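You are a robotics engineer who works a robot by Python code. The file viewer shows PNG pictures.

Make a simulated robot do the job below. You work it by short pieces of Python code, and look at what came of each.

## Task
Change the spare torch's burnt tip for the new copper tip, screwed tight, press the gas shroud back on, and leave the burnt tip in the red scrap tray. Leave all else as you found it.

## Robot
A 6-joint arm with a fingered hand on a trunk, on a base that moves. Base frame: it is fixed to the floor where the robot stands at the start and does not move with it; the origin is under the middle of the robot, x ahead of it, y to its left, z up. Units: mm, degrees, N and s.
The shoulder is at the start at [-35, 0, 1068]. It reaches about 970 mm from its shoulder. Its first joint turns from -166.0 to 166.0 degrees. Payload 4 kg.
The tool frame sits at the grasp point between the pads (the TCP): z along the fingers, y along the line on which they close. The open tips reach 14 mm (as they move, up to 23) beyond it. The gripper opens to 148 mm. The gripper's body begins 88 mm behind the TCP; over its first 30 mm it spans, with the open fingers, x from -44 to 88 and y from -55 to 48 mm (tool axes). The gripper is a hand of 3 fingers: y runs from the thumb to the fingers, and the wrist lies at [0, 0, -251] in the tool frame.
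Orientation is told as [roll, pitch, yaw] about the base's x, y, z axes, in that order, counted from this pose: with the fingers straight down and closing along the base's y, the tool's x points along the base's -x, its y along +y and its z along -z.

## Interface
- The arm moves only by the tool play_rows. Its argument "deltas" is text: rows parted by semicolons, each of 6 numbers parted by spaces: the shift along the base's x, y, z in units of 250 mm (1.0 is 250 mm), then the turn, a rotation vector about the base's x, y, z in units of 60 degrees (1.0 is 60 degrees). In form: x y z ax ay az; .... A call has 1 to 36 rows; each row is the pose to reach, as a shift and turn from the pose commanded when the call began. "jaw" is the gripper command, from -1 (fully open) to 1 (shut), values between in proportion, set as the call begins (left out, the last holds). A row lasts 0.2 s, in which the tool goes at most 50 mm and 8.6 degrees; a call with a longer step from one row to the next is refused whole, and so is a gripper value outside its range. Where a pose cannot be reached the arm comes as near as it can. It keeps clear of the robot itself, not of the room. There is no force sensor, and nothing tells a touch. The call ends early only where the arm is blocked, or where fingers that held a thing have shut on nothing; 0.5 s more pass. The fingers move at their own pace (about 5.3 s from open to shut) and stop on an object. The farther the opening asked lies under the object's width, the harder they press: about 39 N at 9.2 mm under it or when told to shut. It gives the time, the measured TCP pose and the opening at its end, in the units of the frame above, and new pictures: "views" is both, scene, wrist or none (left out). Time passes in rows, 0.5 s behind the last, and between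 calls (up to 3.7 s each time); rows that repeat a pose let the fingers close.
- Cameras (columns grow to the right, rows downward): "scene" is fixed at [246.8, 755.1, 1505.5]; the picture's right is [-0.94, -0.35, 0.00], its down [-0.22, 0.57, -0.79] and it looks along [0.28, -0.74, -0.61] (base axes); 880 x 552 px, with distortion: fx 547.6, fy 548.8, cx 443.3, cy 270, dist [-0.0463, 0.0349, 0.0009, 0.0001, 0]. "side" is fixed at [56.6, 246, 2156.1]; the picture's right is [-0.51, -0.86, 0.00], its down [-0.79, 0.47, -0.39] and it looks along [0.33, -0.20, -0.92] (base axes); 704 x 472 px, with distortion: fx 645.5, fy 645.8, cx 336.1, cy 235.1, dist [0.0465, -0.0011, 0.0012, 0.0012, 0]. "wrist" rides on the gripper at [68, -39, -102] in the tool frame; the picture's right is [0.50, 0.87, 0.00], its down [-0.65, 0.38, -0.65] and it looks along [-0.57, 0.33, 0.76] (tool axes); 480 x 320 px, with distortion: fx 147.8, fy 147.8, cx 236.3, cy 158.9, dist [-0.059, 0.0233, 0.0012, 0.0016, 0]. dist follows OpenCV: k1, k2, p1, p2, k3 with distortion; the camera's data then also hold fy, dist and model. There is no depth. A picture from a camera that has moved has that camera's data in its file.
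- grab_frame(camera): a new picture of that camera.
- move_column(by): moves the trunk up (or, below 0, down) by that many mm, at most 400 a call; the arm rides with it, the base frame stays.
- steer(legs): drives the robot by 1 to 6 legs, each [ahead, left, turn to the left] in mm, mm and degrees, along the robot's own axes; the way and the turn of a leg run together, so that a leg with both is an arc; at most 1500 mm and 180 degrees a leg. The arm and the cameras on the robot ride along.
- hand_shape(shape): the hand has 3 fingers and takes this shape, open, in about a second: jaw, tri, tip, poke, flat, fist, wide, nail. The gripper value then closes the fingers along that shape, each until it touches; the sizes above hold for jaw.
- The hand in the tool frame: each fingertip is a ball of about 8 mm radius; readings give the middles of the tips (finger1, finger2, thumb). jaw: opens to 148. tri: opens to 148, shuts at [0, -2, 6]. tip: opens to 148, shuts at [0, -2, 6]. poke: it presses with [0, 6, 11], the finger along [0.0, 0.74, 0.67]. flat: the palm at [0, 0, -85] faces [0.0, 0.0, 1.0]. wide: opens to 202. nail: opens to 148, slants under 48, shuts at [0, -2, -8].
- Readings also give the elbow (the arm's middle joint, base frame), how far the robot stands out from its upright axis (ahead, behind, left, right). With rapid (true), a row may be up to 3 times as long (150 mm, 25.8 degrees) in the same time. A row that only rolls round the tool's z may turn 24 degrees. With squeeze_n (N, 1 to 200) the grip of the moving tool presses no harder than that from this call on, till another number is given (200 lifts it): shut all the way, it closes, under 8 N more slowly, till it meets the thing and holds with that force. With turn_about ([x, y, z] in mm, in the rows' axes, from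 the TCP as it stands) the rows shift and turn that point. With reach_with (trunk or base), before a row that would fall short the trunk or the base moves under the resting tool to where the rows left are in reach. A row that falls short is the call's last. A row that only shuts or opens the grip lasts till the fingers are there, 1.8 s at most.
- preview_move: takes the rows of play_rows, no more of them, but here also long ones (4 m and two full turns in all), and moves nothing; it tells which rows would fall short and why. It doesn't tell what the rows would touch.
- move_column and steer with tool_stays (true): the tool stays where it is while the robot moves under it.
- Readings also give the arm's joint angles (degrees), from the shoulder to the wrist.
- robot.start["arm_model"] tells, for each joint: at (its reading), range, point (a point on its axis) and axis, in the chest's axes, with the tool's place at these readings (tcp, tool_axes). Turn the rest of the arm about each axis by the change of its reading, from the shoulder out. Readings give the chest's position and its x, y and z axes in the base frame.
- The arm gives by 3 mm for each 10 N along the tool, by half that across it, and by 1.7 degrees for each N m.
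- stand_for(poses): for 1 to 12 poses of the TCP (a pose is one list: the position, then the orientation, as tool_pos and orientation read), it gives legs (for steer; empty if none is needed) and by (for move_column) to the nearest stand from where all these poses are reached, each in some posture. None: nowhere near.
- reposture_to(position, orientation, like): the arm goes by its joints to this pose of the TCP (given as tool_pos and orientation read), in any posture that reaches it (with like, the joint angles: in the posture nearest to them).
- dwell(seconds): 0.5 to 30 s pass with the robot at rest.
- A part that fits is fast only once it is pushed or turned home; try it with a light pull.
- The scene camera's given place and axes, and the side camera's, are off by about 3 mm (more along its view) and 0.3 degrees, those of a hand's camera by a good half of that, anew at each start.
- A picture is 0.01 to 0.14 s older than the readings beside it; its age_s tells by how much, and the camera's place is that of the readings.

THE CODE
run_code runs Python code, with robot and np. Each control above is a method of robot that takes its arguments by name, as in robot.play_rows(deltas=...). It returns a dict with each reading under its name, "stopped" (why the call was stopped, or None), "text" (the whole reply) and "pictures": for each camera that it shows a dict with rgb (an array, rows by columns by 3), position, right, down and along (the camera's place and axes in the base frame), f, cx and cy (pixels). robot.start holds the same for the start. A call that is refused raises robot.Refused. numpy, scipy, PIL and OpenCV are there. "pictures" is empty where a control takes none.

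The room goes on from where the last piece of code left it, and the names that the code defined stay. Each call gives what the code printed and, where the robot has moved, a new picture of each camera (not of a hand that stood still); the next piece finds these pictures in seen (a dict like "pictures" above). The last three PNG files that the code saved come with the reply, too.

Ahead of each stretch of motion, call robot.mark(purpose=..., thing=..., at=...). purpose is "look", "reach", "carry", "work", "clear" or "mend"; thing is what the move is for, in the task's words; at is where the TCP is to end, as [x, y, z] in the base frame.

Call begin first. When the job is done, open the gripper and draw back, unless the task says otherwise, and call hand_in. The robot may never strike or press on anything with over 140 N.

Request:
begin()

```text
The code runs in /workdir/runs/start0.
time: 0.0
tool_pos: [277.3, -208.3, 1208.5]
orientation: [0.1, 0.0, 0.1]
gripper_width: 147.8
shape: jaw
fingertips: [[70.5, 41.4, 5.9], [-71.3, 40.4, 6.8], [0.7, -81.6, 6.1]]
joint angles: [40.7, -9.5, 0.0, 95.1, 6.4, 86.9, -130.7]
elbow: [10.9, 16.6, 1440.0]
trunk travel left (down, up): [-220.0, 97.0]
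robot x, y, heading: [2.0, -2.6, 0.0]
stands out: [359.0, 304.0, 334.0, 298.0]
chest position: [-65.0, -0.0, 1072.9]
chest axes: [[0.9853, 0.0, -0.1708], [0.0, 1.0, 0.0], [0.1708, 0.0, 0.9853]]
at 0 s; pictures: scene, wrist, side
```

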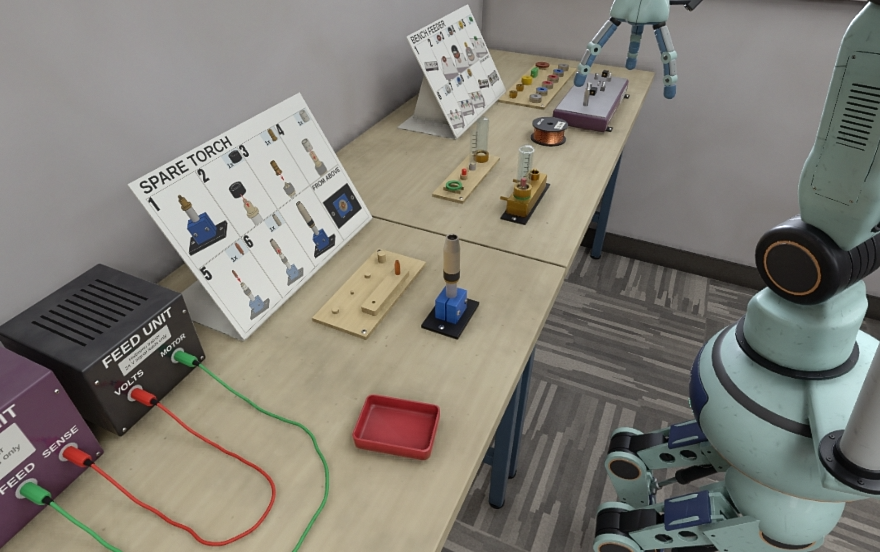

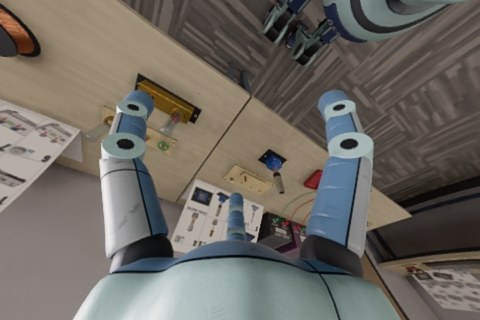

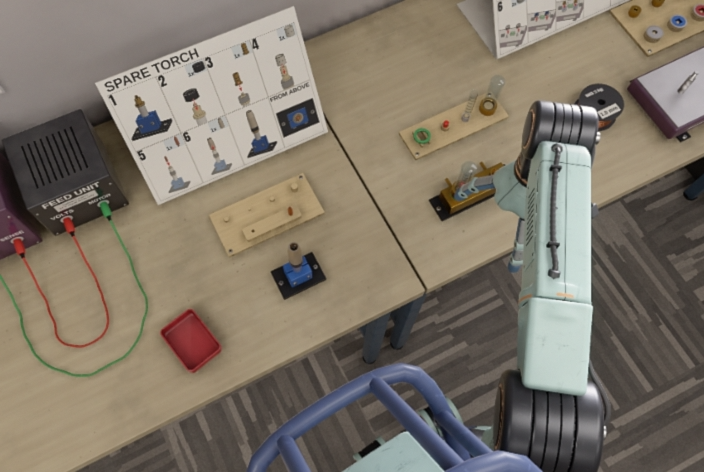

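```python
from PIL import Image
import cv2
S=robot.start
print(S.keys())
print(S['arm_model'])
for k,v in S['pictures'].items():
    print(k,{a:b for a,b in v.items() if a!='rgb'})
def crop(img,box,scale,name):
    im=Image.fromarray(np.asarray(img).astype(np.uint8)).crop(box)
    im=im.resize((int(im.width*scale),int(im.height*scale)),Image.BICUBIC)
    im.save(name)
P=S['pictures']
crop(P['scene']['rgb'],(120,80,380,340),4,'a.png')
crop(P['scene']['rgb'],(300,215,500,350),6,'b.png')
crop(P['side']['rgb'],(85,0,345,310),4,'c.png')
```

```text
dict_keys(['stopped', 'text', 'time', 'tool_pos', 'orientation', 'gripper_width', 'shape', 'fingertips', 'joint angles', 'elbow', 'trunk travel left (down, up)', 'robot x, y, heading', 'stands out', 'chest position', 'chest axes', 'pictures', 'arm_model'])
{'at': [40.74, -9.53, 0.0, 95.11, 6.43, 86.93, -130.67], 'range': [[-164.0, 164.0], [-84.0, 118.0], [0.0, 0.0], [2.0, 147.0], [-164.0, 164.0], [-115.0, 115.0], [-172.0, 172.0]], 'point': [[30.0, 0.0, -167.5], [30.0, 0.0, 0.0], [15.9, 12.1, 110.8], [11.5, 16.0, 375.5], [92.8, -54.1, 422.0], [270.3, -207.0, 440.1], [282.3, -207.0, 371.1]], 'axis': [[0.0, 0.0, -1.0], [0.6526, 0.7577, 0.0], [0.0, 0.0, 0.0], [0.6526, 0.7577, 0.0], [0.7555, -0.6506, 0.0771], [0.6419, 0.7586, 0.1117], [0.1715, 0.0, -0.9852]], 'slides': [False, False, False, False, False, False, False], 'tcp': [313.3, -207.0, 193.1], 'tool_axes': [[-0.9852, -0.0002, -0.1715], [-0.0002, 1.0, 0.0], [0.1715, 0.0, -0.9852]]}
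scene {'position': array([ 246.8,  755.1, 1505.5]), 'right': array([-0.9362, -0.3515,  0.    ]), 'down': array([-0.2158,  0.5749, -0.7893]), 'along': array([ 0.2774, -0.7389, -0.6141]), 'f': 547.6, 'cx': 443.3, 'cy': 270.0, 'fy': 548.8, 'dist': array([-0.0463,  0.0349,  0.0009,  0.0001,  0.    ]), 'model': 'radial', 'age_s': 0.028}
wrist {'position': array([ 209.2, -245.6, 1311.1]), 'right': array([-5.006e-01,  8.657e-01,  7.000e-04]), 'down': array([0.6553, 0.3783, 0.6537]), 'along': array([ 0.5657,  0.3277, -0.7567]), 'f': 147.8, 'cx': 236.3, 'cy': 158.9, 'fy': 147.8, 'dist': array([-0.059 ,  0.0233,  0.0012,  0.0016,  0.    ]), 'model': 'radial', 'age_s': 0.023}
side {'position': array([  56.6,  246. , 2156.1]), 'right': array([-0.5142, -0.8577,  0.    ]), 'down': array([-0.7912,  0.4744, -0.3859]), 'along': array([ 0.331 , -0.1984, -0.9225]), 'f': 645.5, 'cx': 336.1, 'cy': 235.1, 'fy': 645.8, 'dist': array([ 0.0465, -0.0011,  0.0012,  0.0012,  0.    ]), 'model': 'radial', 'age_s': 0.046}
at 0 s; pictures: a.png, b.png, c.png
```

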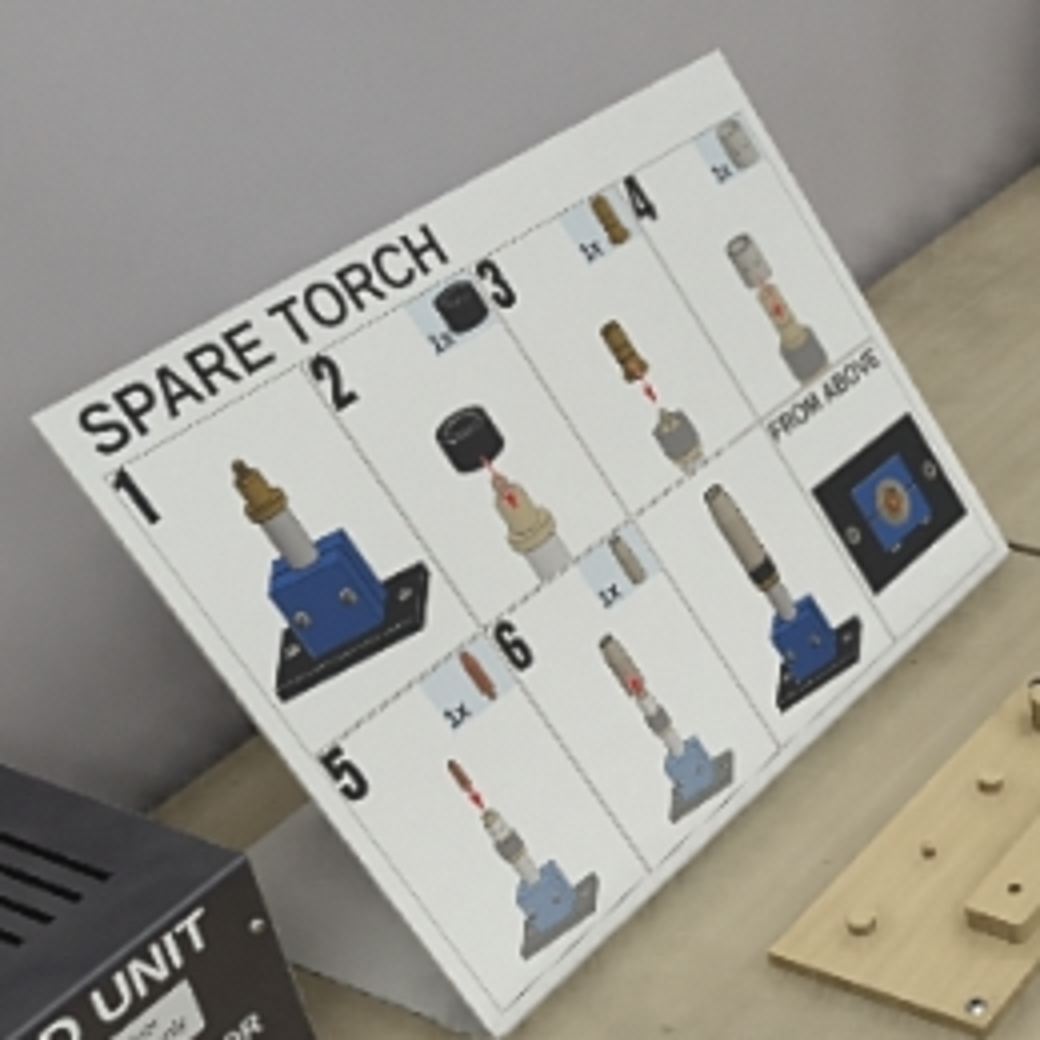

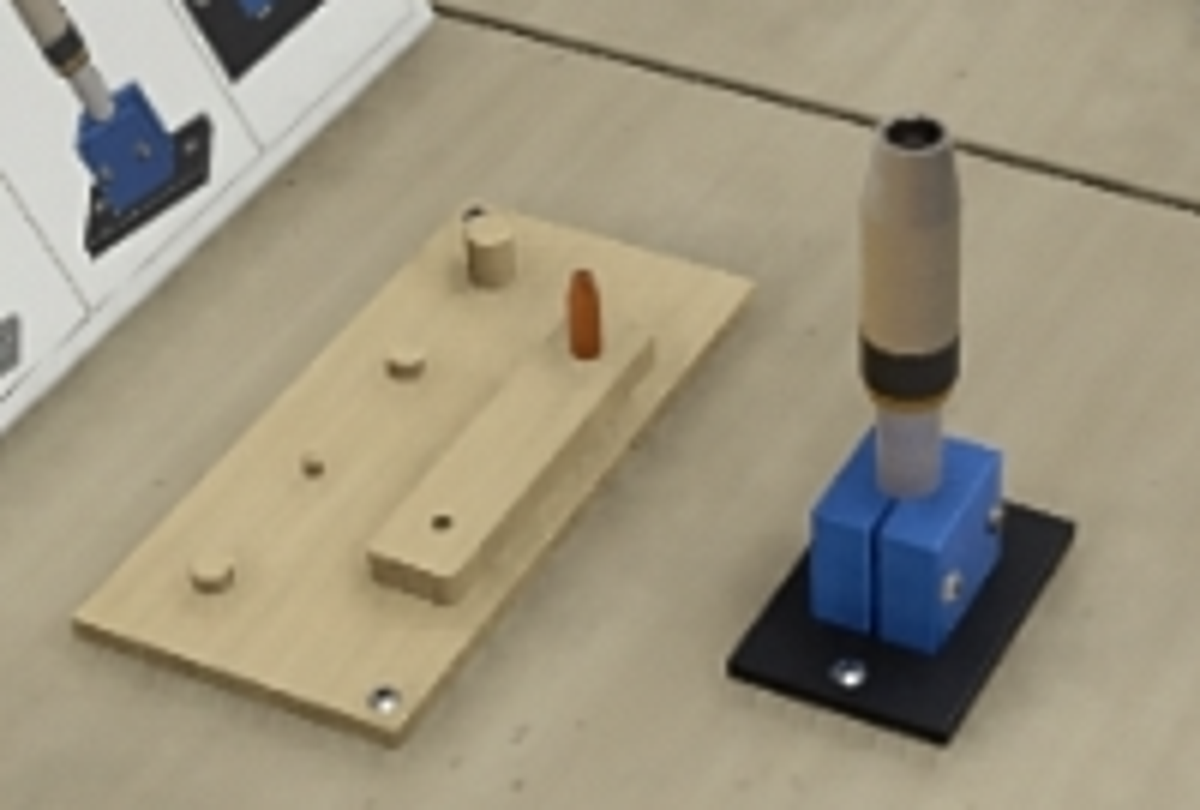

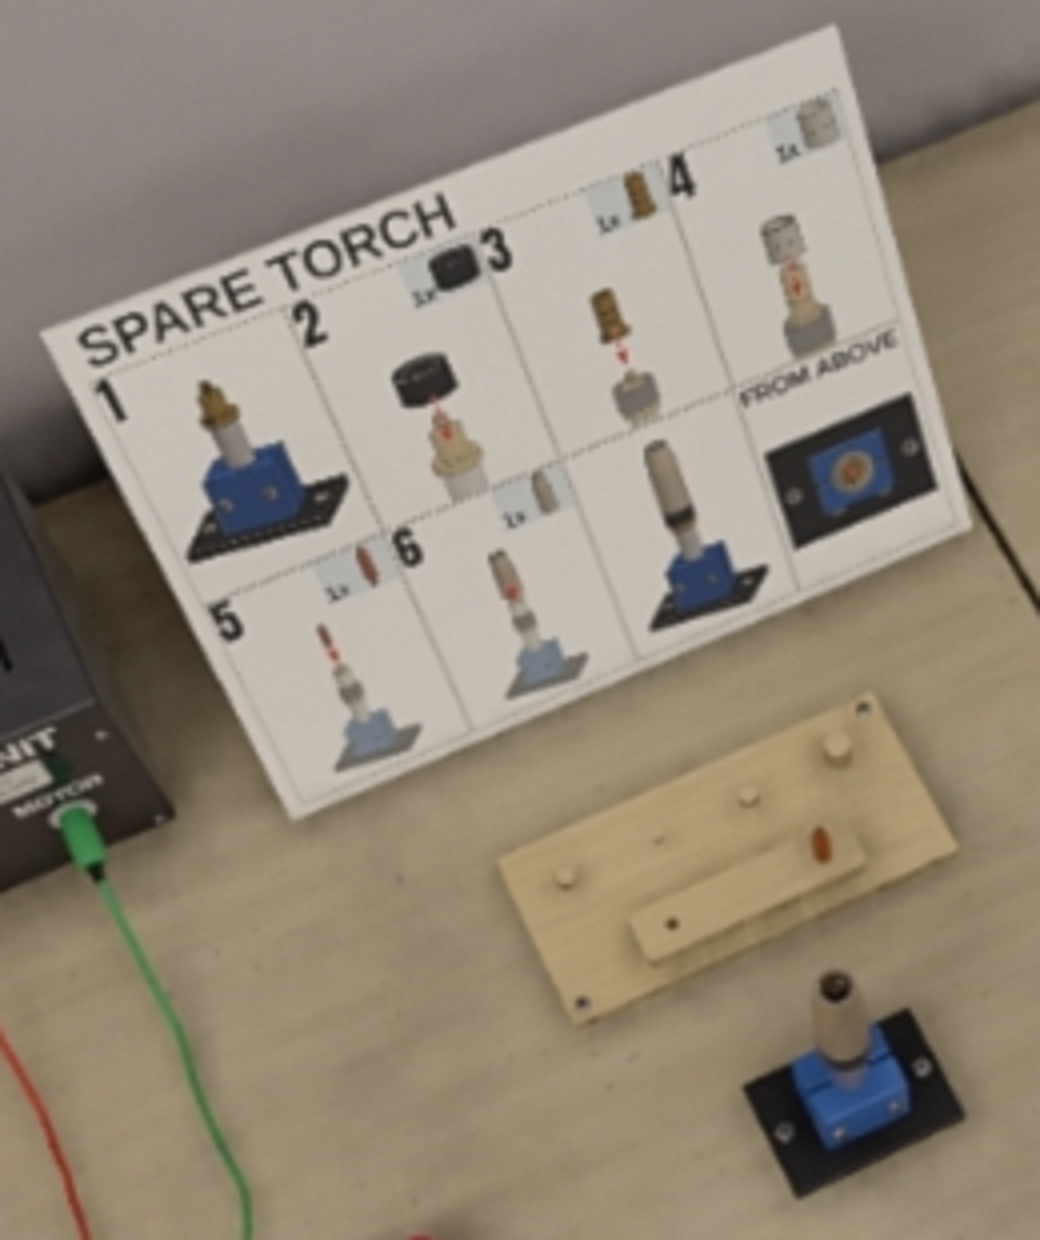

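```python
def camK(c):
    return np.array([[c['f'],0,c['cx']],[0,c.get('fy',c['f']),c['cy']],[0,0,1.]])
def camR(c):
    R=np.array([c['right'],c['down'],c['along']],float)
    u,s,vt=np.linalg.svd(R); return u@vt
def ray(c,uv):
    p=cv2.undistortPointsIter(np.array([[uv]],float),camK(c),np.array(c['dist'],float),None,None,(cv2.TERM_CRITERIA_COUNT|cv2.TERM_CRITERIA_EPS,100,1e-9))[0,0]
    d=camR(c).T@np.array([p[0],p[1],1.]); return np.array(c['position'],float),d/np.linalg.norm(d)
def proj(c,X):
    X=np.atleast_2d(np.array(X,float))
    Y=(X-np.array(c['position']))@camR(c).T
    p,_=cv2.projectPoints(Y,np.zeros(3),np.zeros(3),camK(c),np.array(c['dist'],float))
    return p.reshape(-1,2)
def tri(*obs):
    A=np.zeros((3,3));b=np.zeros(3);rs=[]
    for c,uv in obs:
        o,d=ray(c,uv);M=np.eye(3)-np.outer(d,d);A+=M;b+=M@o;rs.append((o,M))
    X=np.linalg.solve(A,b)
    return X,[round(float(np.linalg.norm(M@(X-o))),2) for o,M in rs]
def onz(c,uv,z):
    o,d=ray(c,uv); return o+d*(z-o[2])/d[2]
def avg(cam,n=8):
    fs=[robot.grab_frame(camera=cam) for i in range(n)]
    c=dict(fs[-1]['pictures'][cam]); c['rgb']=np.mean([f['pictures'][cam]['rgb'].astype(float) for f in fs],0)
    c['time']=fs[-1].get('time')
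    return c
from PIL import ImageDraw
def zoom(c,box,scale,name=None,pts=None,step=10,gain=1.0):
    img=np.clip(np.asarray(c['rgb'],float)*gain,0,255).astype(np.uint8)
    im=Image.fromarray(img).crop(box)
    im=im.resize((int(im.width*scale),int(im.height*scale)),Image.BICUBIC)
    d=ImageDraw.Draw(im)
    for x in range((box[0]//step+1)*step,box[2],step):
        X=(x+0.5-box[0])*scale; d.line([X,0,X,8],fill=(255,255,0)); d.text((X+2,8),str(x),fill=(255,255,0))
    for y in range((box[1]//step+1)*step,box[3],step):
        Y=(y+0.5-box[1])*scale; d.line([0,Y,8,Y],fill=(255,255,0)); d.text((10,Y-5),str(y),fill=(255,255,0))
    if pts is not None:
        for p in pts:
            X=(p[0]+0.5-box[0])*scale;Y=(p[1]+0.5-box[1])*scale
            d.ellipse([X-1.5,Y-1.5,X+1.5,Y+1.5],fill=(0,255,0))
    if name: im.save(name)
    return im
r=robot.grab_frame(camera='scene'); print(r['text'])
sc0=avg('scene'); sd0=avg('side'); wr0=avg('wrist')
print(sc0['time'],sd0['time'])
zoom(sc0,(365,225,485,345),9,'a.png')
zoom(sd0,(235,170,335,300),9,'b.png')
zoom(wr0,(215,135,315,215),10,'c.png')
```

```text
taken
None None
at 0 s; pictures: a.png, b.png, c.png
```

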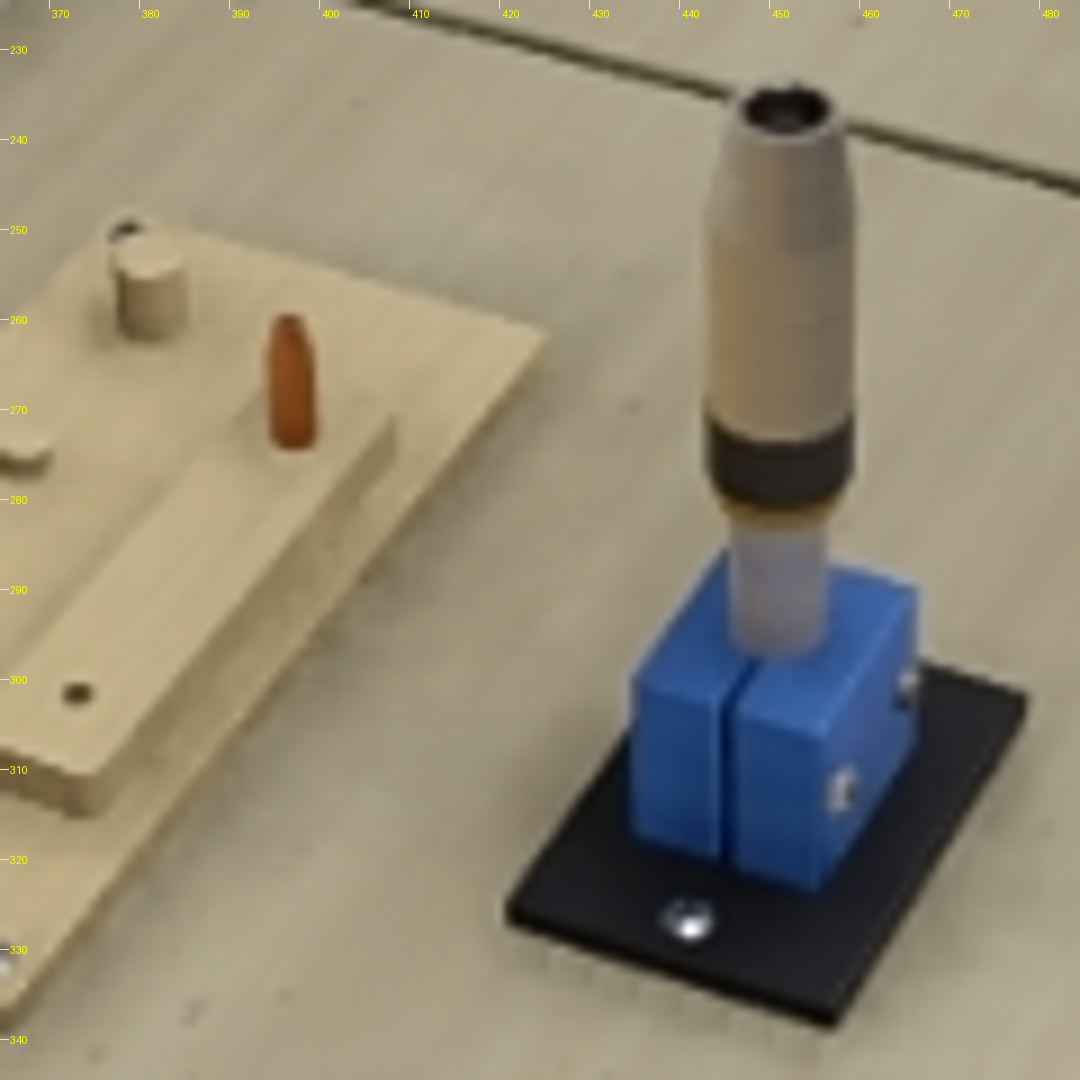

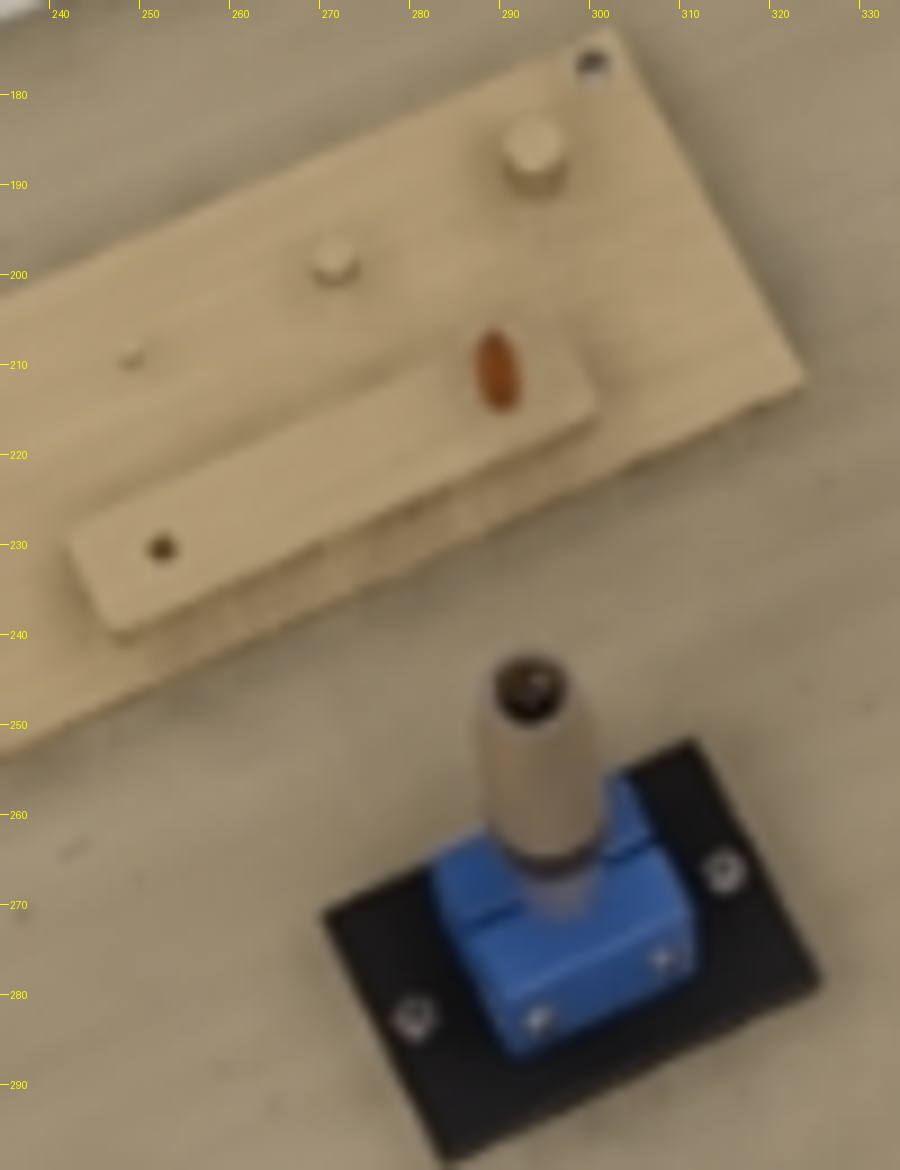

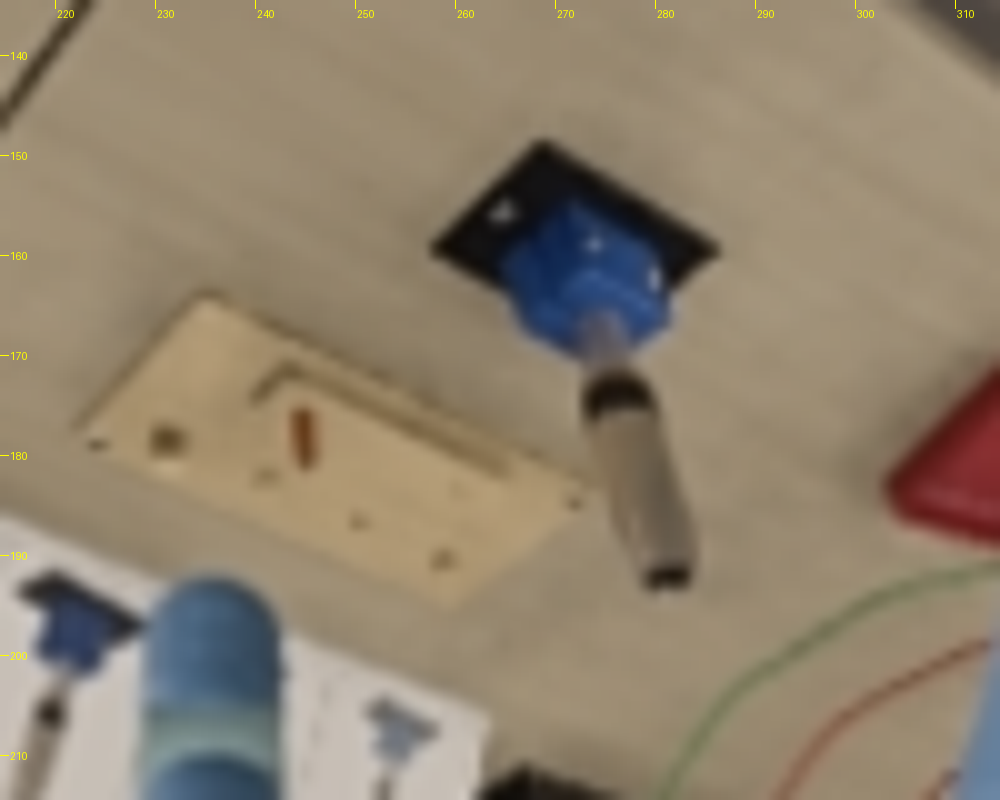

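```python
def px(box,scale,X,Y): return (box[0]+X/scale-0.5, box[1]+Y/scale-0.5)
A=lambda X,Y:px((365,225),9,X,Y); B=lambda X,Y:px((235,170),9,X,Y); C=lambda X,Y:px((215,135),10,X,Y)
F={
'shroud_top':(A(786,109),B(530,689),C(667,577)),
'tip_top':(A(289,319),B(493,338),C(306,468)),
'tip_base':(A(294,440),B(503,397),C(302,412)),
'peg_top':(A(149,257),B(534,143),C(168,463)),
'hole':(A(77,693),B(162,548),None),
'screw_b':(A(128,236),B(593,66),C(97,444)),
'pl_c1':(A(505,905),B(321,914),None),
'pl_c2':(A(835,1013),B(446,1162),C(720,252)),
'pl_c3':(A(1029,697),B(823,982),C(543,142)),
'pl_c4':(None,B(693,737),C(430,248)),
'screw_t':(A(688,918),B(415,1017),None),
'blk_c':(A(822,733),B(506,990),None),
'board_c':(A(549,333),B(806,377),C(207,295)),
}
for k,v in F.items():
    obs=[(c,u) for c,u in zip((sc0,sd0,wr0),v) if u is not None]
    X,e=tri(*obs); 
    X2,e2=tri(*obs[:2])
    print(k,X.round(1),e,'|',X2.round(1),e2)
zoom(sc0,(340,380,450,470),8,'a.png')
zoom(sd0,(150,300,230,380),8,'b.png')
zoom(sc0,(560,0,710,120),7,'c.png')
```

```text
shroud_top [ 484.7   83.  1016.8] [0.45, 2.91, 3.22] | [ 486.3   82.1 1017.1] [1.26, 1.26]
tip_top [612.1  28.7 898.8] [1.02, 3.14, 3.4] | [613.1  28.5 900.4] [1.56, 1.56]
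tip_base [612.1  28.5 866.6] [1.35, 2.38, 3.38] | [613.   28.8 868.7] [0.82, 0.82]
peg_top [664.5 -10.4 874. ] [1.26, 2.93, 3.53] | [665.3 -10.4 876. ] [1.34, 1.34]
hole [618.9 118.9 870.9] [1.23, 1.23] | [618.9 118.9 870.9] [1.23, 1.23]
screw_b [684.  -36.8 857.8] [0.74, 2.41, 2.24] | [684.9 -37.4 858.4] [1.37, 1.37]
pl_c1 [523.8 129.6 855.2] [0.62, 0.62] | [523.8 129.6 855.2] [0.62, 0.62]
pl_c2 [454.1 134.3 854. ] [0.9, 1.94, 2.83] | [455.5 133.9 854.3] [0.51, 0.51]
pl_c3 [447.2  36.1 852.9] [1.39, 1.98, 3.34] | [448.6  36.  853.9] [0.33, 0.33]
pl_c4 [516.9  31.7 848.3] [3.5, 3.5] | [516.9  31.7 848.3] [3.5, 3.5]
screw_t [489.  123.2 857.8] [0.66, 0.66] | [489.  123.2 857.8] [0.66, 0.66]
blk_c [469.8 105.9 896.7] [1.75, 1.75] | [469.8 105.9 896.7] [1.75, 1.75]
board_c [582.  -38.7 855.7] [0.96, 3.72, 4.57] | [584.2 -40.  856. ] [1.39, 1.39]
at 0 s; pictures: a.png, b.png, c.png
```

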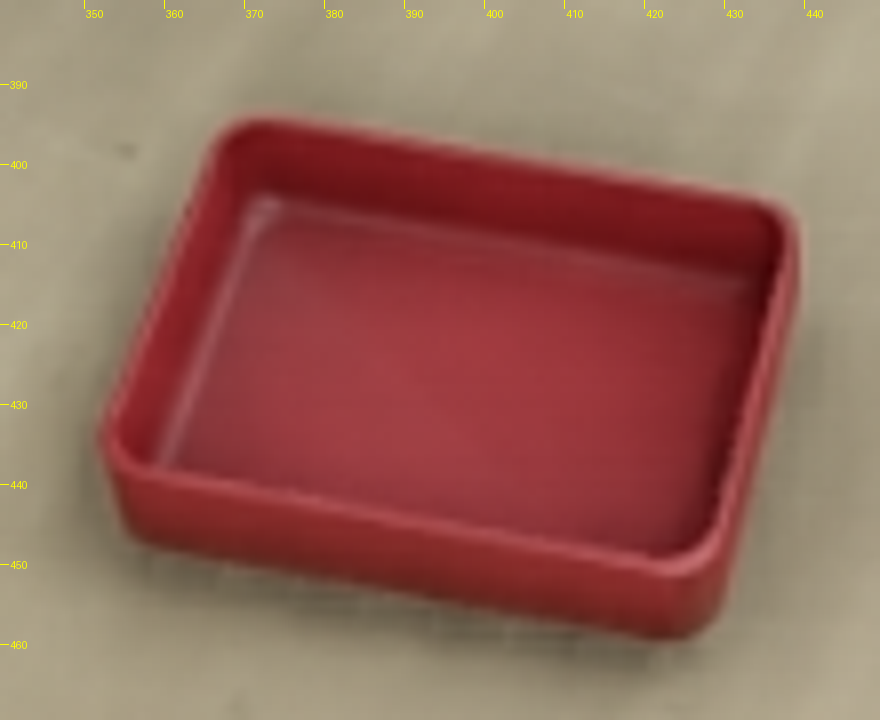

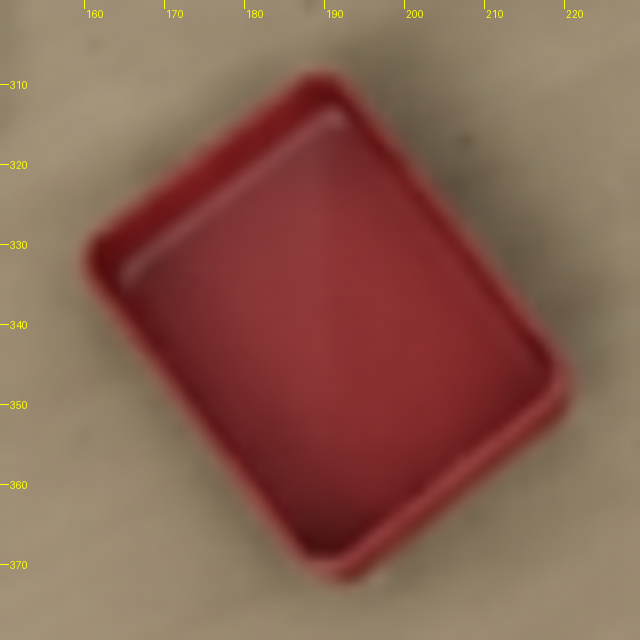

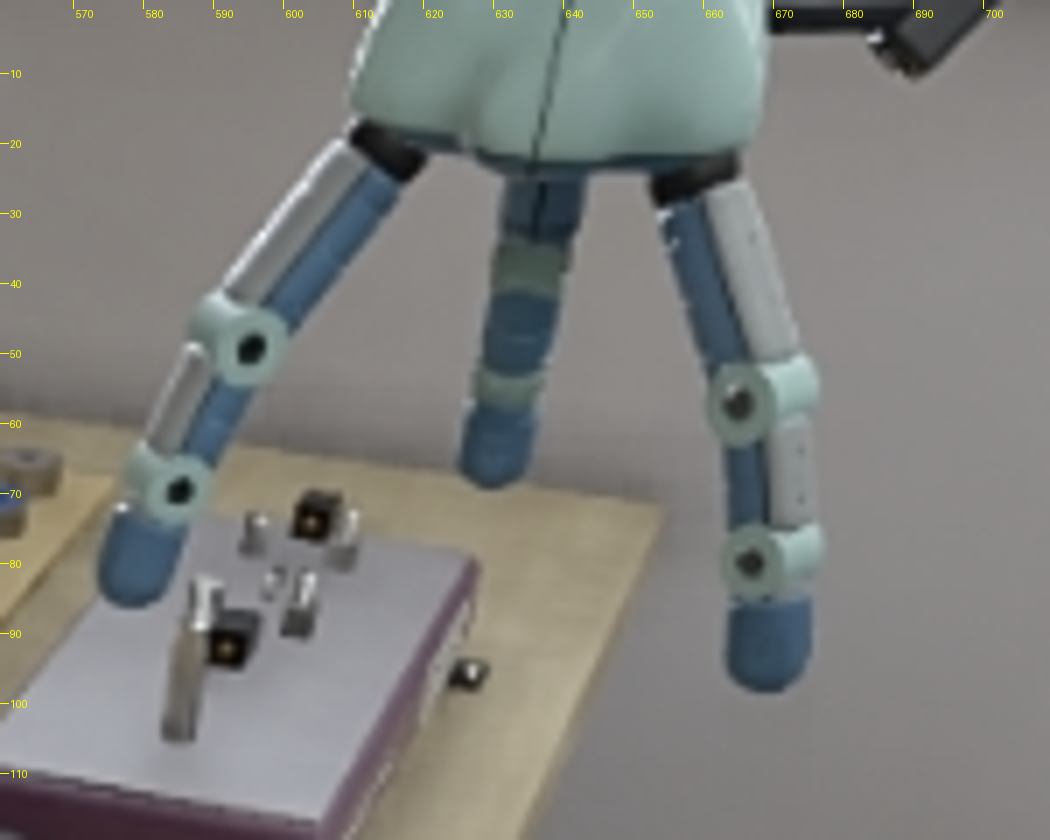

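```python
from scipy.spatial.transform import Rotation as Rot
from scipy.optimize import least_squares
T0=np.array([485.3,82.7])
def z_on_axis(c,uv,xy,r=0):
    o,d=ray(c,uv); h=d[:2]/np.linalg.norm(d[:2])
    s=((np.array(xy)-o[:2])@h - r)/np.linalg.norm(d[:2]); X=o+s*d
    return round(X[2],1), round(float(h[0]*(X[1]-xy[1])-h[1]*(X[0]-xy[0])),2)
print('shroud bottom',z_on_axis(sc0,A(779,441),T0,13),'cone',z_on_axis(sc0,A(779,247),T0,13),'ring bottom',z_on_axis(sc0,A(779,510),T0,13))
print('edges',z_on_axis(sc0,A(704,300),T0),z_on_axis(sc0,A(856,300),T0))
print('tip edges',z_on_axis(sc0,A(268,400),(612.5,28.5)),z_on_axis(sc0,A(317,400),(612.5,28.5)))
print('peg edges',z_on_axis(sc0,A(116,290),(665,-10.4)),z_on_axis(sc0,A(187,290),(665,-10.4)))
A2=lambda X,Y:px((340,380),8,X,Y); B2=lambda X,Y:px((150,300),8,X,Y)
cs=[tri((sc0,A2(*a)),(sd0,B2(*b)))for a,b in [((232,125),(322,72)),((788,212),(568,378)),((700,560),(328,572)),((112,455),(85,255))]]
print(cs, np.mean([c[0] for c in cs],0))
print('card',tri((sc0,(244,338)),(sd0,(158,204))),tri((sc0,(372,217)),(sd0,(327.5,131))),tri((sc0,(299.5,92)),(sd0,(293.5,6))))
R0=np.diag([-1.,1,-1])
def toolR(o): return Rot.from_euler('xyz',o,degrees=True).as_matrix()@R0
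cmd=np.array([277.3,-208.3,1208.5,0.0])  # x y z yaw
def rows_of(poses,c0=None):
    c0=cmd if c0 is None else c0
    return '; '.join('%.5f %.5f %.5f 0 0 %.5f'%(*((np.array(p[:3])-c0[:3])/250),(p[3]-c0[3])/60) for p in poses)
def ease(n,a=0.3):
    t=np.linspace(0,1,2001); v=np.minimum(1,np.minimum(t,1-t)/a+0.08); s=np.cumsum(v); s=(s-s[0])/(s[-1]-s[0])
    return np.interp(np.arange(1,n+1)/n,t,s)
def path(wps,vmax=38,wmax=8.2,c0=None,blend=30,nmin=1,a=0.25):
    c0=cmd if c0 is None else c0
    W=[np.array(c0,float)]+[np.array(w,float) for w in wps]
    pts=[W[0]]
    for i in range(1,len(W)-1):
        l1=np.linalg.norm((W[i]-W[i-1])[:3]);l2=np.linalg.norm((W[i+1]-W[i])[:3])
        p=W[i]+(W[i-1]-W[i])*min(blend/l1,0.5);q=W[i]+(W[i+1]-W[i])*min(blend/l2,0.5)
        pts+= [(1-t)**2*p+2*t*(1-t)*W[i]+t*t*q for t in np.linspace(0,1,15)]
    pts.append(W[-1]);pts=np.array(pts);d=np.diff(pts,axis=0)
    L=np.r_[0,np.cumsum(np.maximum(np.linalg.norm(d[:,:3],axis=1)/vmax,abs(d[:,3])/wmax)+1e-9)]
    n=max(nmin,int(np.ceil(L[-1])))
    while True:
        s=ease(n,a)*L[-1]
        if np.diff(np.r_[0,s]).max()<=1.0: break
        n+=1
    return [np.array([np.interp(x,L,pts[:,k]) for k in range(4)]) for x in s]
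LOG=[]
def jaw_for(w): return float(np.clip(1-2*w/148,-1,1))
def play(poses,**kw):
    global cmd
    r=robot.play_rows(deltas=rows_of(poses),**kw)
    cmd=np.array(poses[-1],float); LOG.append((cmd.copy(),r))
    ft=np.array(r['fingertips'])
    print('t',r['time'],'n',len(poses),'cmd',cmd.round(1),'pos',r['tool_pos'],'ori',r['orientation'],'w',r['gripper_width'],'j7',r['joint angles'][-1],'rad',np.linalg.norm(ft[:,:2],axis=1).round(1),'z',ft[:,2],'STOP' if r['stopped'] else '',r['stopped'] or '')
    return r
p=path([[485.3,82.7,1052,-100]])
print(len(p)); print(robot.preview_move(deltas=rows_of(p))['text'])
print(robot.preview_move(deltas=rows_of([[485,83,1050,-100],[485,83,975,-100],[485,83,1070,-100],[665,-10,950,-160],[665,-10,880,-160],[665,-10,980,-160],[485,83,1050,-245],[485,83,1000,-245],[485,83,1000,-130],[485,83,1000,-20],[485,83,1000,85],[480,320,880,60]]))['text'])
```

```text
shroud bottom (np.float64(953.4), 0.19) cone (np.float64(996.7), 0.57) ring bottom (np.float64(937.4), 0.05)
edges (np.float64(975.5), 13.99) (np.float64(975.8), -13.4)
tip edges (np.float64(879.2), 4.63) (np.float64(878.3), -5.5)
peg edges (np.float64(867.3), 6.84) (np.float64(865.7), -8.51)
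[(array([530.09479062, 311.29992483, 875.2961802 ]), [0.59, 0.59]), (array([428.06914092, 293.36954481, 874.42059115]), [0.17, 0.17]), (array([415.65601948, 365.56317321, 875.07094367]), [0.47, 0.47]), (array([516.88129942, 382.83496968, 877.09406514]), [0.84, 0.84])] [472.67531261 338.26690313 875.47044504]
card (array([786.86341805, 266.7045954 , 859.74334709]), [1.78, 1.78]) (array([ 758.56017049, -152.76210848,  854.01806851]), [2.03, 2.03]) (array([ 906.97351775, -164.6411831 , 1113.97204538]), [2.96, 2.96])
16
every row is in reach
fingertips at the last pose, as now bent (base frame): [[537.0, 147.0, 1047.0], [513.0, 7.0, 1048.0], [404.0, 98.0, 1047.0]]
every row is in reach
fingertips at the last pose, as now bent (base frame): [[408.0, 280.0, 875.0], [479.0, 403.0, 876.0], [550.0, 280.0, 875.0]]
at 0 s; pictures: scene, wrist, side
```

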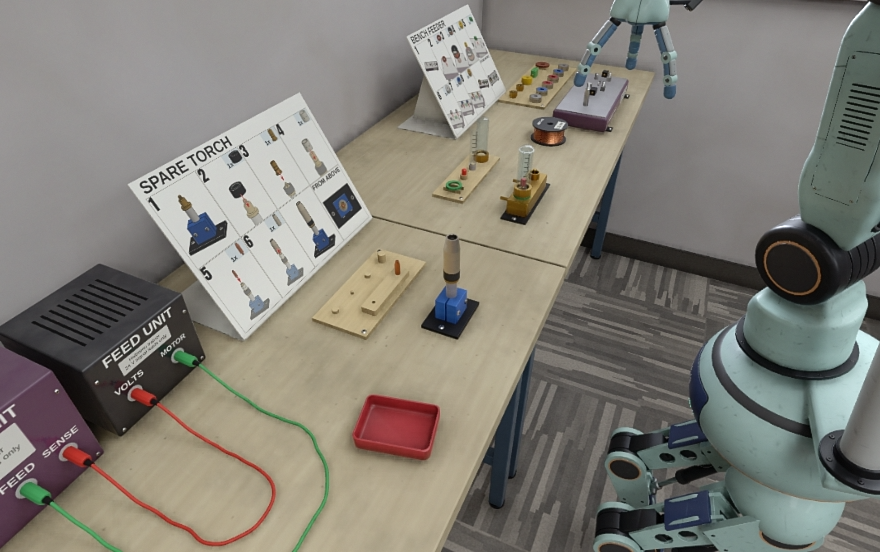

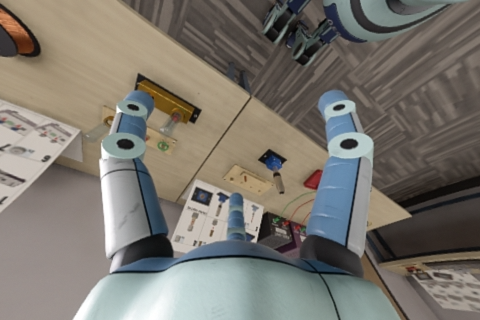

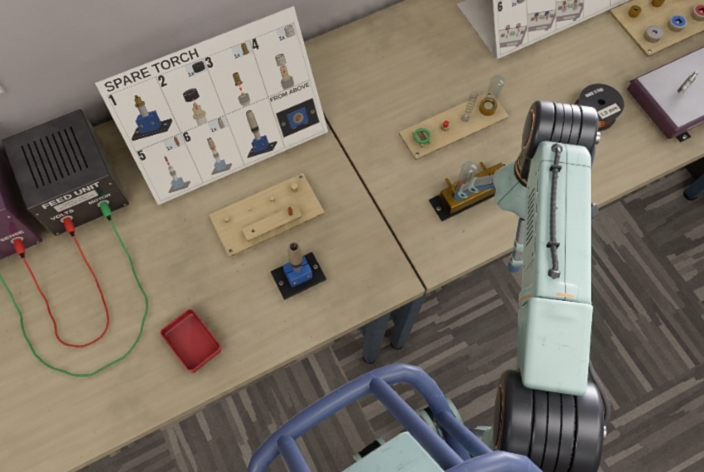

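```python
robot.mark(purpose='reach',thing='gas shroud',at=[485,83,979])
r=play(path([[485.3,82.7,1085,-92],[485.3,82.7,1040,-100]],blend=40),jaw=jaw_for(54))
print(r['text'])
SH=[]
def snap(r,cams=('scene','wrist','side'),n=6):
    d={k:avg(k,n) for k in cams}; d['r']=r; d['cmd']=cmd.copy(); SH.append(d); return d
s1=snap(r)
zoom(s1['scene'],(400,160,510,290),8,'a.png',pts=proj(s1['scene'],np.array(r['tool_pos'])+np.array(r['fingertips'])@toolR(r['orientation']).T))
zoom(s1['wrist'],(150,60,330,210),6,'b.png',pts=proj(s1['wrist'],np.vstack([np.array(r['tool_pos'])+np.array(r['fingertips'])@toolR(r['orientation']).T,[[485.3,82.7,1017]]])))
```

```text
t 3.6 n 16 cmd [ 485.3   82.7 1040.  -100. ] pos [484.8, 83.0, 1041.4] ori [-0.2, -0.3, -99.8] w 53.3 j7 20.6 rad [34.6 34.2 34.2] z [6.4 6.2 5.7]  
time: 3.6
tool_pos: [484.8, 83.0, 1041.4]
orientation: [-0.2, -0.3, -99.8]
gripper_width: 53.3
shape: jaw
fingertips: [[30.0, 17.2, 6.4], [-29.4, 17.5, 6.2], [-0.1, -34.2, 5.7]]
joint angles: [-10.1, 15.7, 0.0, 87.3, -2.0, 67.7, 20.6]
elbow: [158.1, 24.5, 1392.3]
joints allow a turn about the tool's z of: [150.0, -190.0]
trunk travel left (down, up): [-220.0, 97.0]
robot x, y, heading: [2.0, -2.6, 0.0]
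stands out: [538.0, 304.0, 334.0, 260.0]
chest position: [-64.9, -0.0, 1072.9]
chest axes: [[0.9853, 0.0, -0.1708], [0.0, 1.0, 0.0], [0.1708, 0.0, 0.9853]]
at 4 s; pictures: scene, wrist, side, a.png, b.png
```

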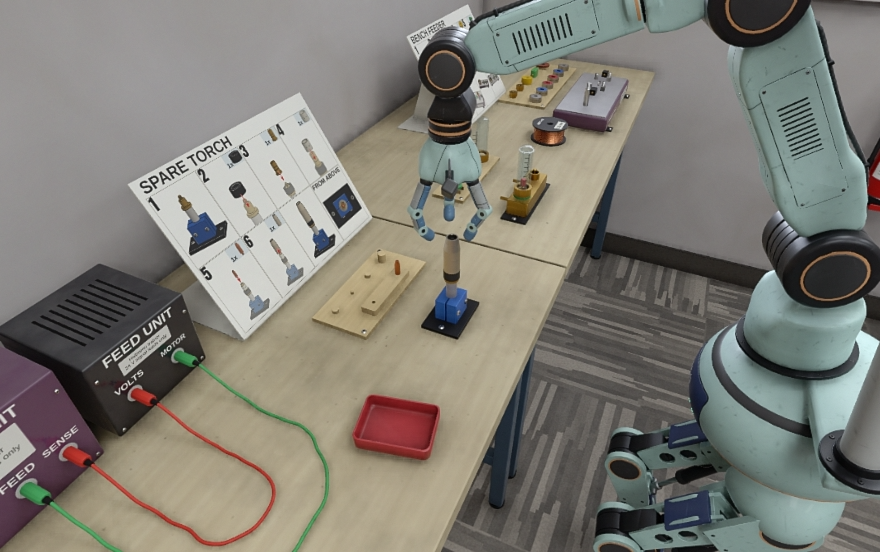

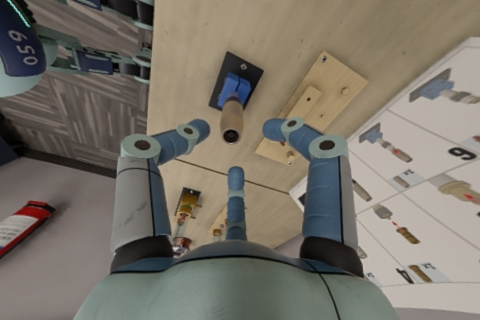

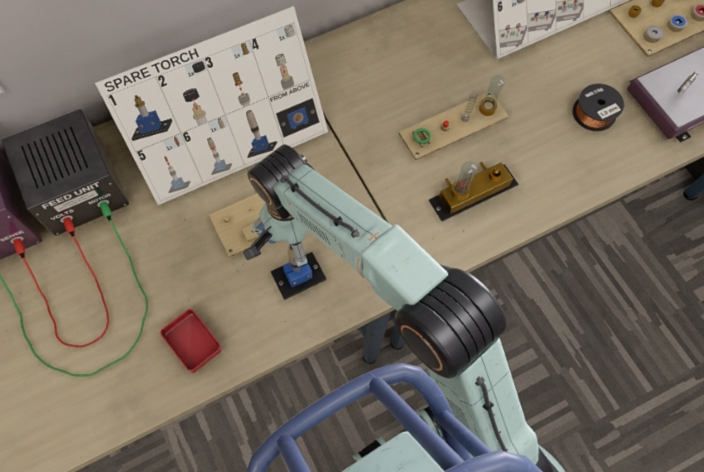

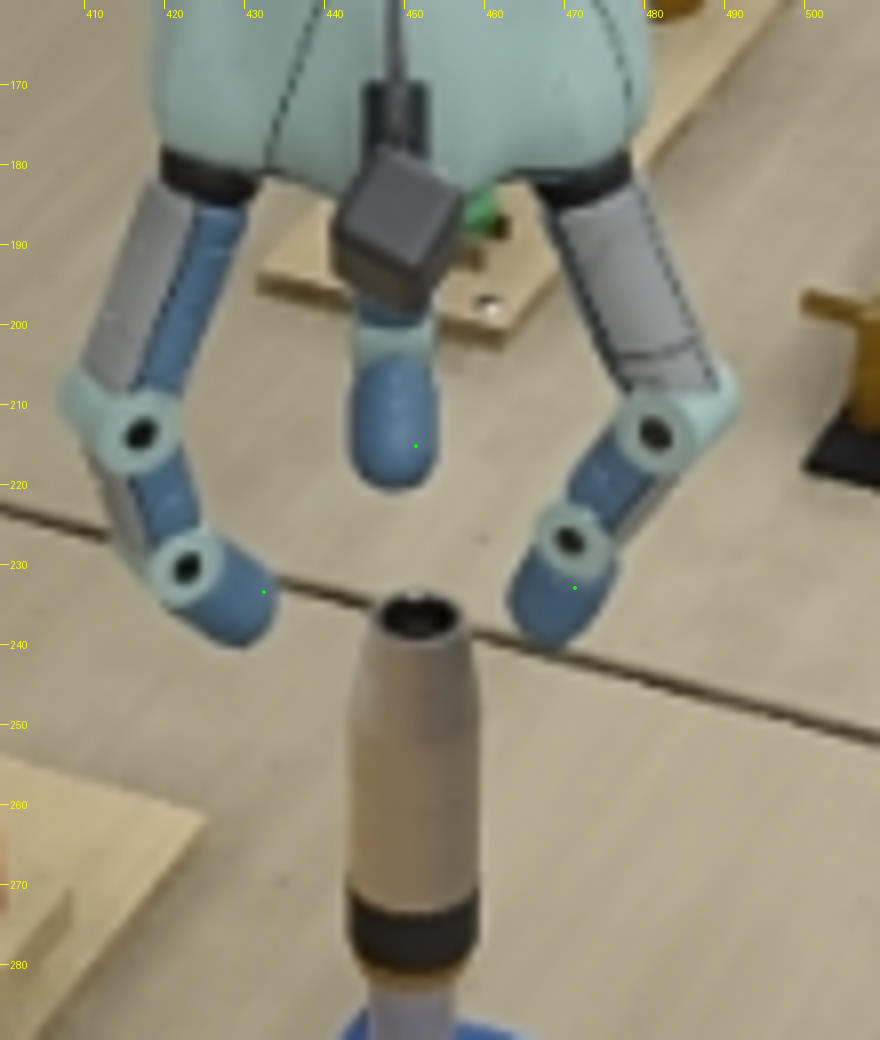

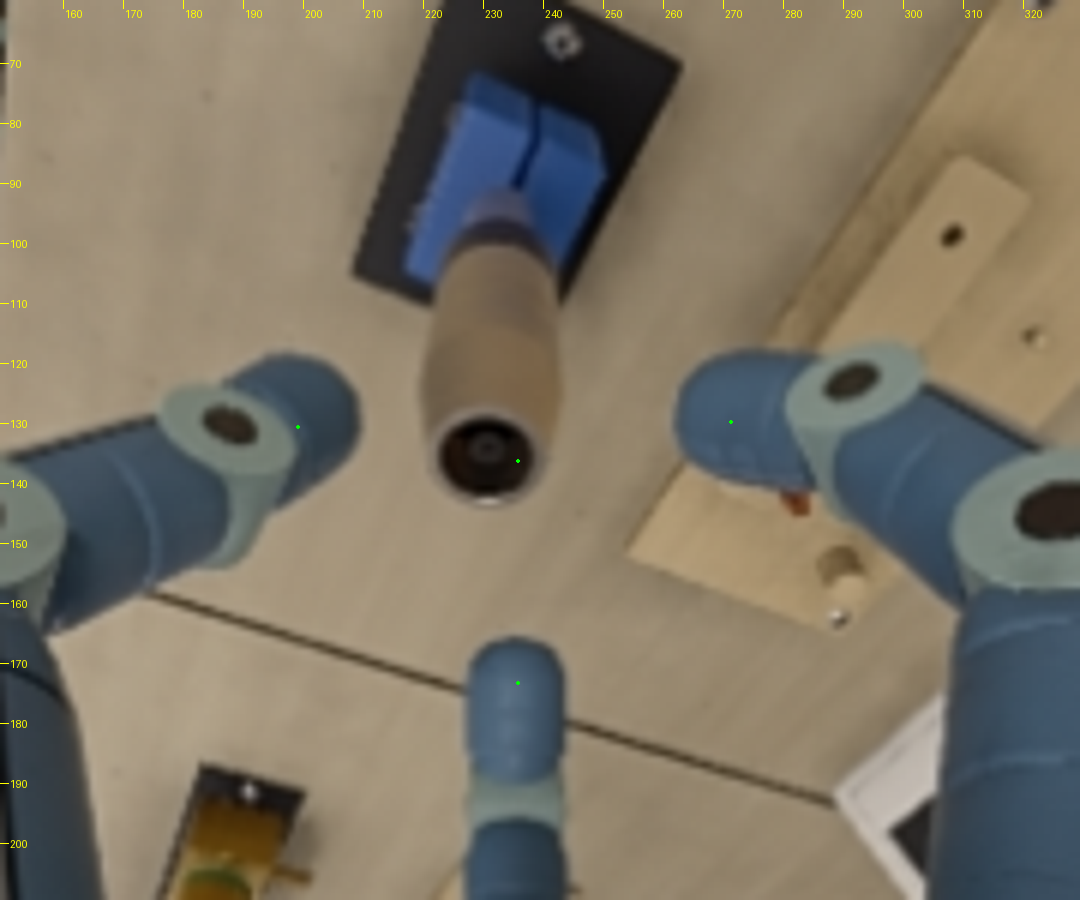

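```python
for c in (s1['wrist'],seen['wrist'],robot.grab_frame(camera='wrist')['pictures']['wrist']):
    print({a:b for a,b in c.items() if a in('position','right','down','along','age_s')})
def mount(c,r):
    R=toolR(r['orientation']); return R.T@(np.array(c['position'])-r['tool_pos']), camR(c)@R
print(mount(wr0,S)); print(mount(s1['wrist'],r))
s1b=snap(r)
zoom(s1b['wrist'],(195,40,275,150),10,'a.png')
zoom(s1b['wrist'],(245,75,345,175),10,'b.png')
zoom(s1b['scene'],(410,195,490,255),13,'c.png')
```

```text
{'position': array([ 459.1,  157.3, 1142.4]), 'right': array([ 0.9385,  0.3454, -0.0057]), 'down': array([ 0.2646, -0.708 ,  0.6547]), 'along': array([ 0.2221, -0.6159, -0.7558]), 'age_s': 0.022}
{'position': array([ 459.1,  157.3, 1142.4]), 'right': array([ 0.9385,  0.3454, -0.0057]), 'down': array([ 0.2646, -0.708 ,  0.6547]), 'along': array([ 0.2221, -0.6159, -0.7558]), 'age_s': 0.022}
{'position': array([ 459.1,  157.3, 1142.4]), 'right': array([ 0.9385,  0.3454, -0.0057]), 'down': array([ 0.2646, -0.708 ,  0.6547]), 'along': array([ 0.2221, -0.6159, -0.7558]), 'age_s': 0.022}
(array([  68.16499703,  -37.00195901, -102.66473694]), array([[ 4.99040778e-01,  8.66578140e-01,  7.93695118e-04],
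       [-6.55979901e-01,  3.78360662e-01, -6.53095382e-01],
       [-5.66258484e-01,  3.25400579e-01,  7.57275242e-01]]))
(array([  68.31164672,  -38.32512661, -101.22590376]), array([[ 5.00117425e-01,  8.65957595e-01,  6.89744403e-05],
       [-6.56092465e-01,  3.78965772e-01, -6.52631306e-01],
       [-5.65177175e-01,  3.26347034e-01,  7.57675639e-01]]))
at 4 s; pictures: a.png, b.png, c.png
```

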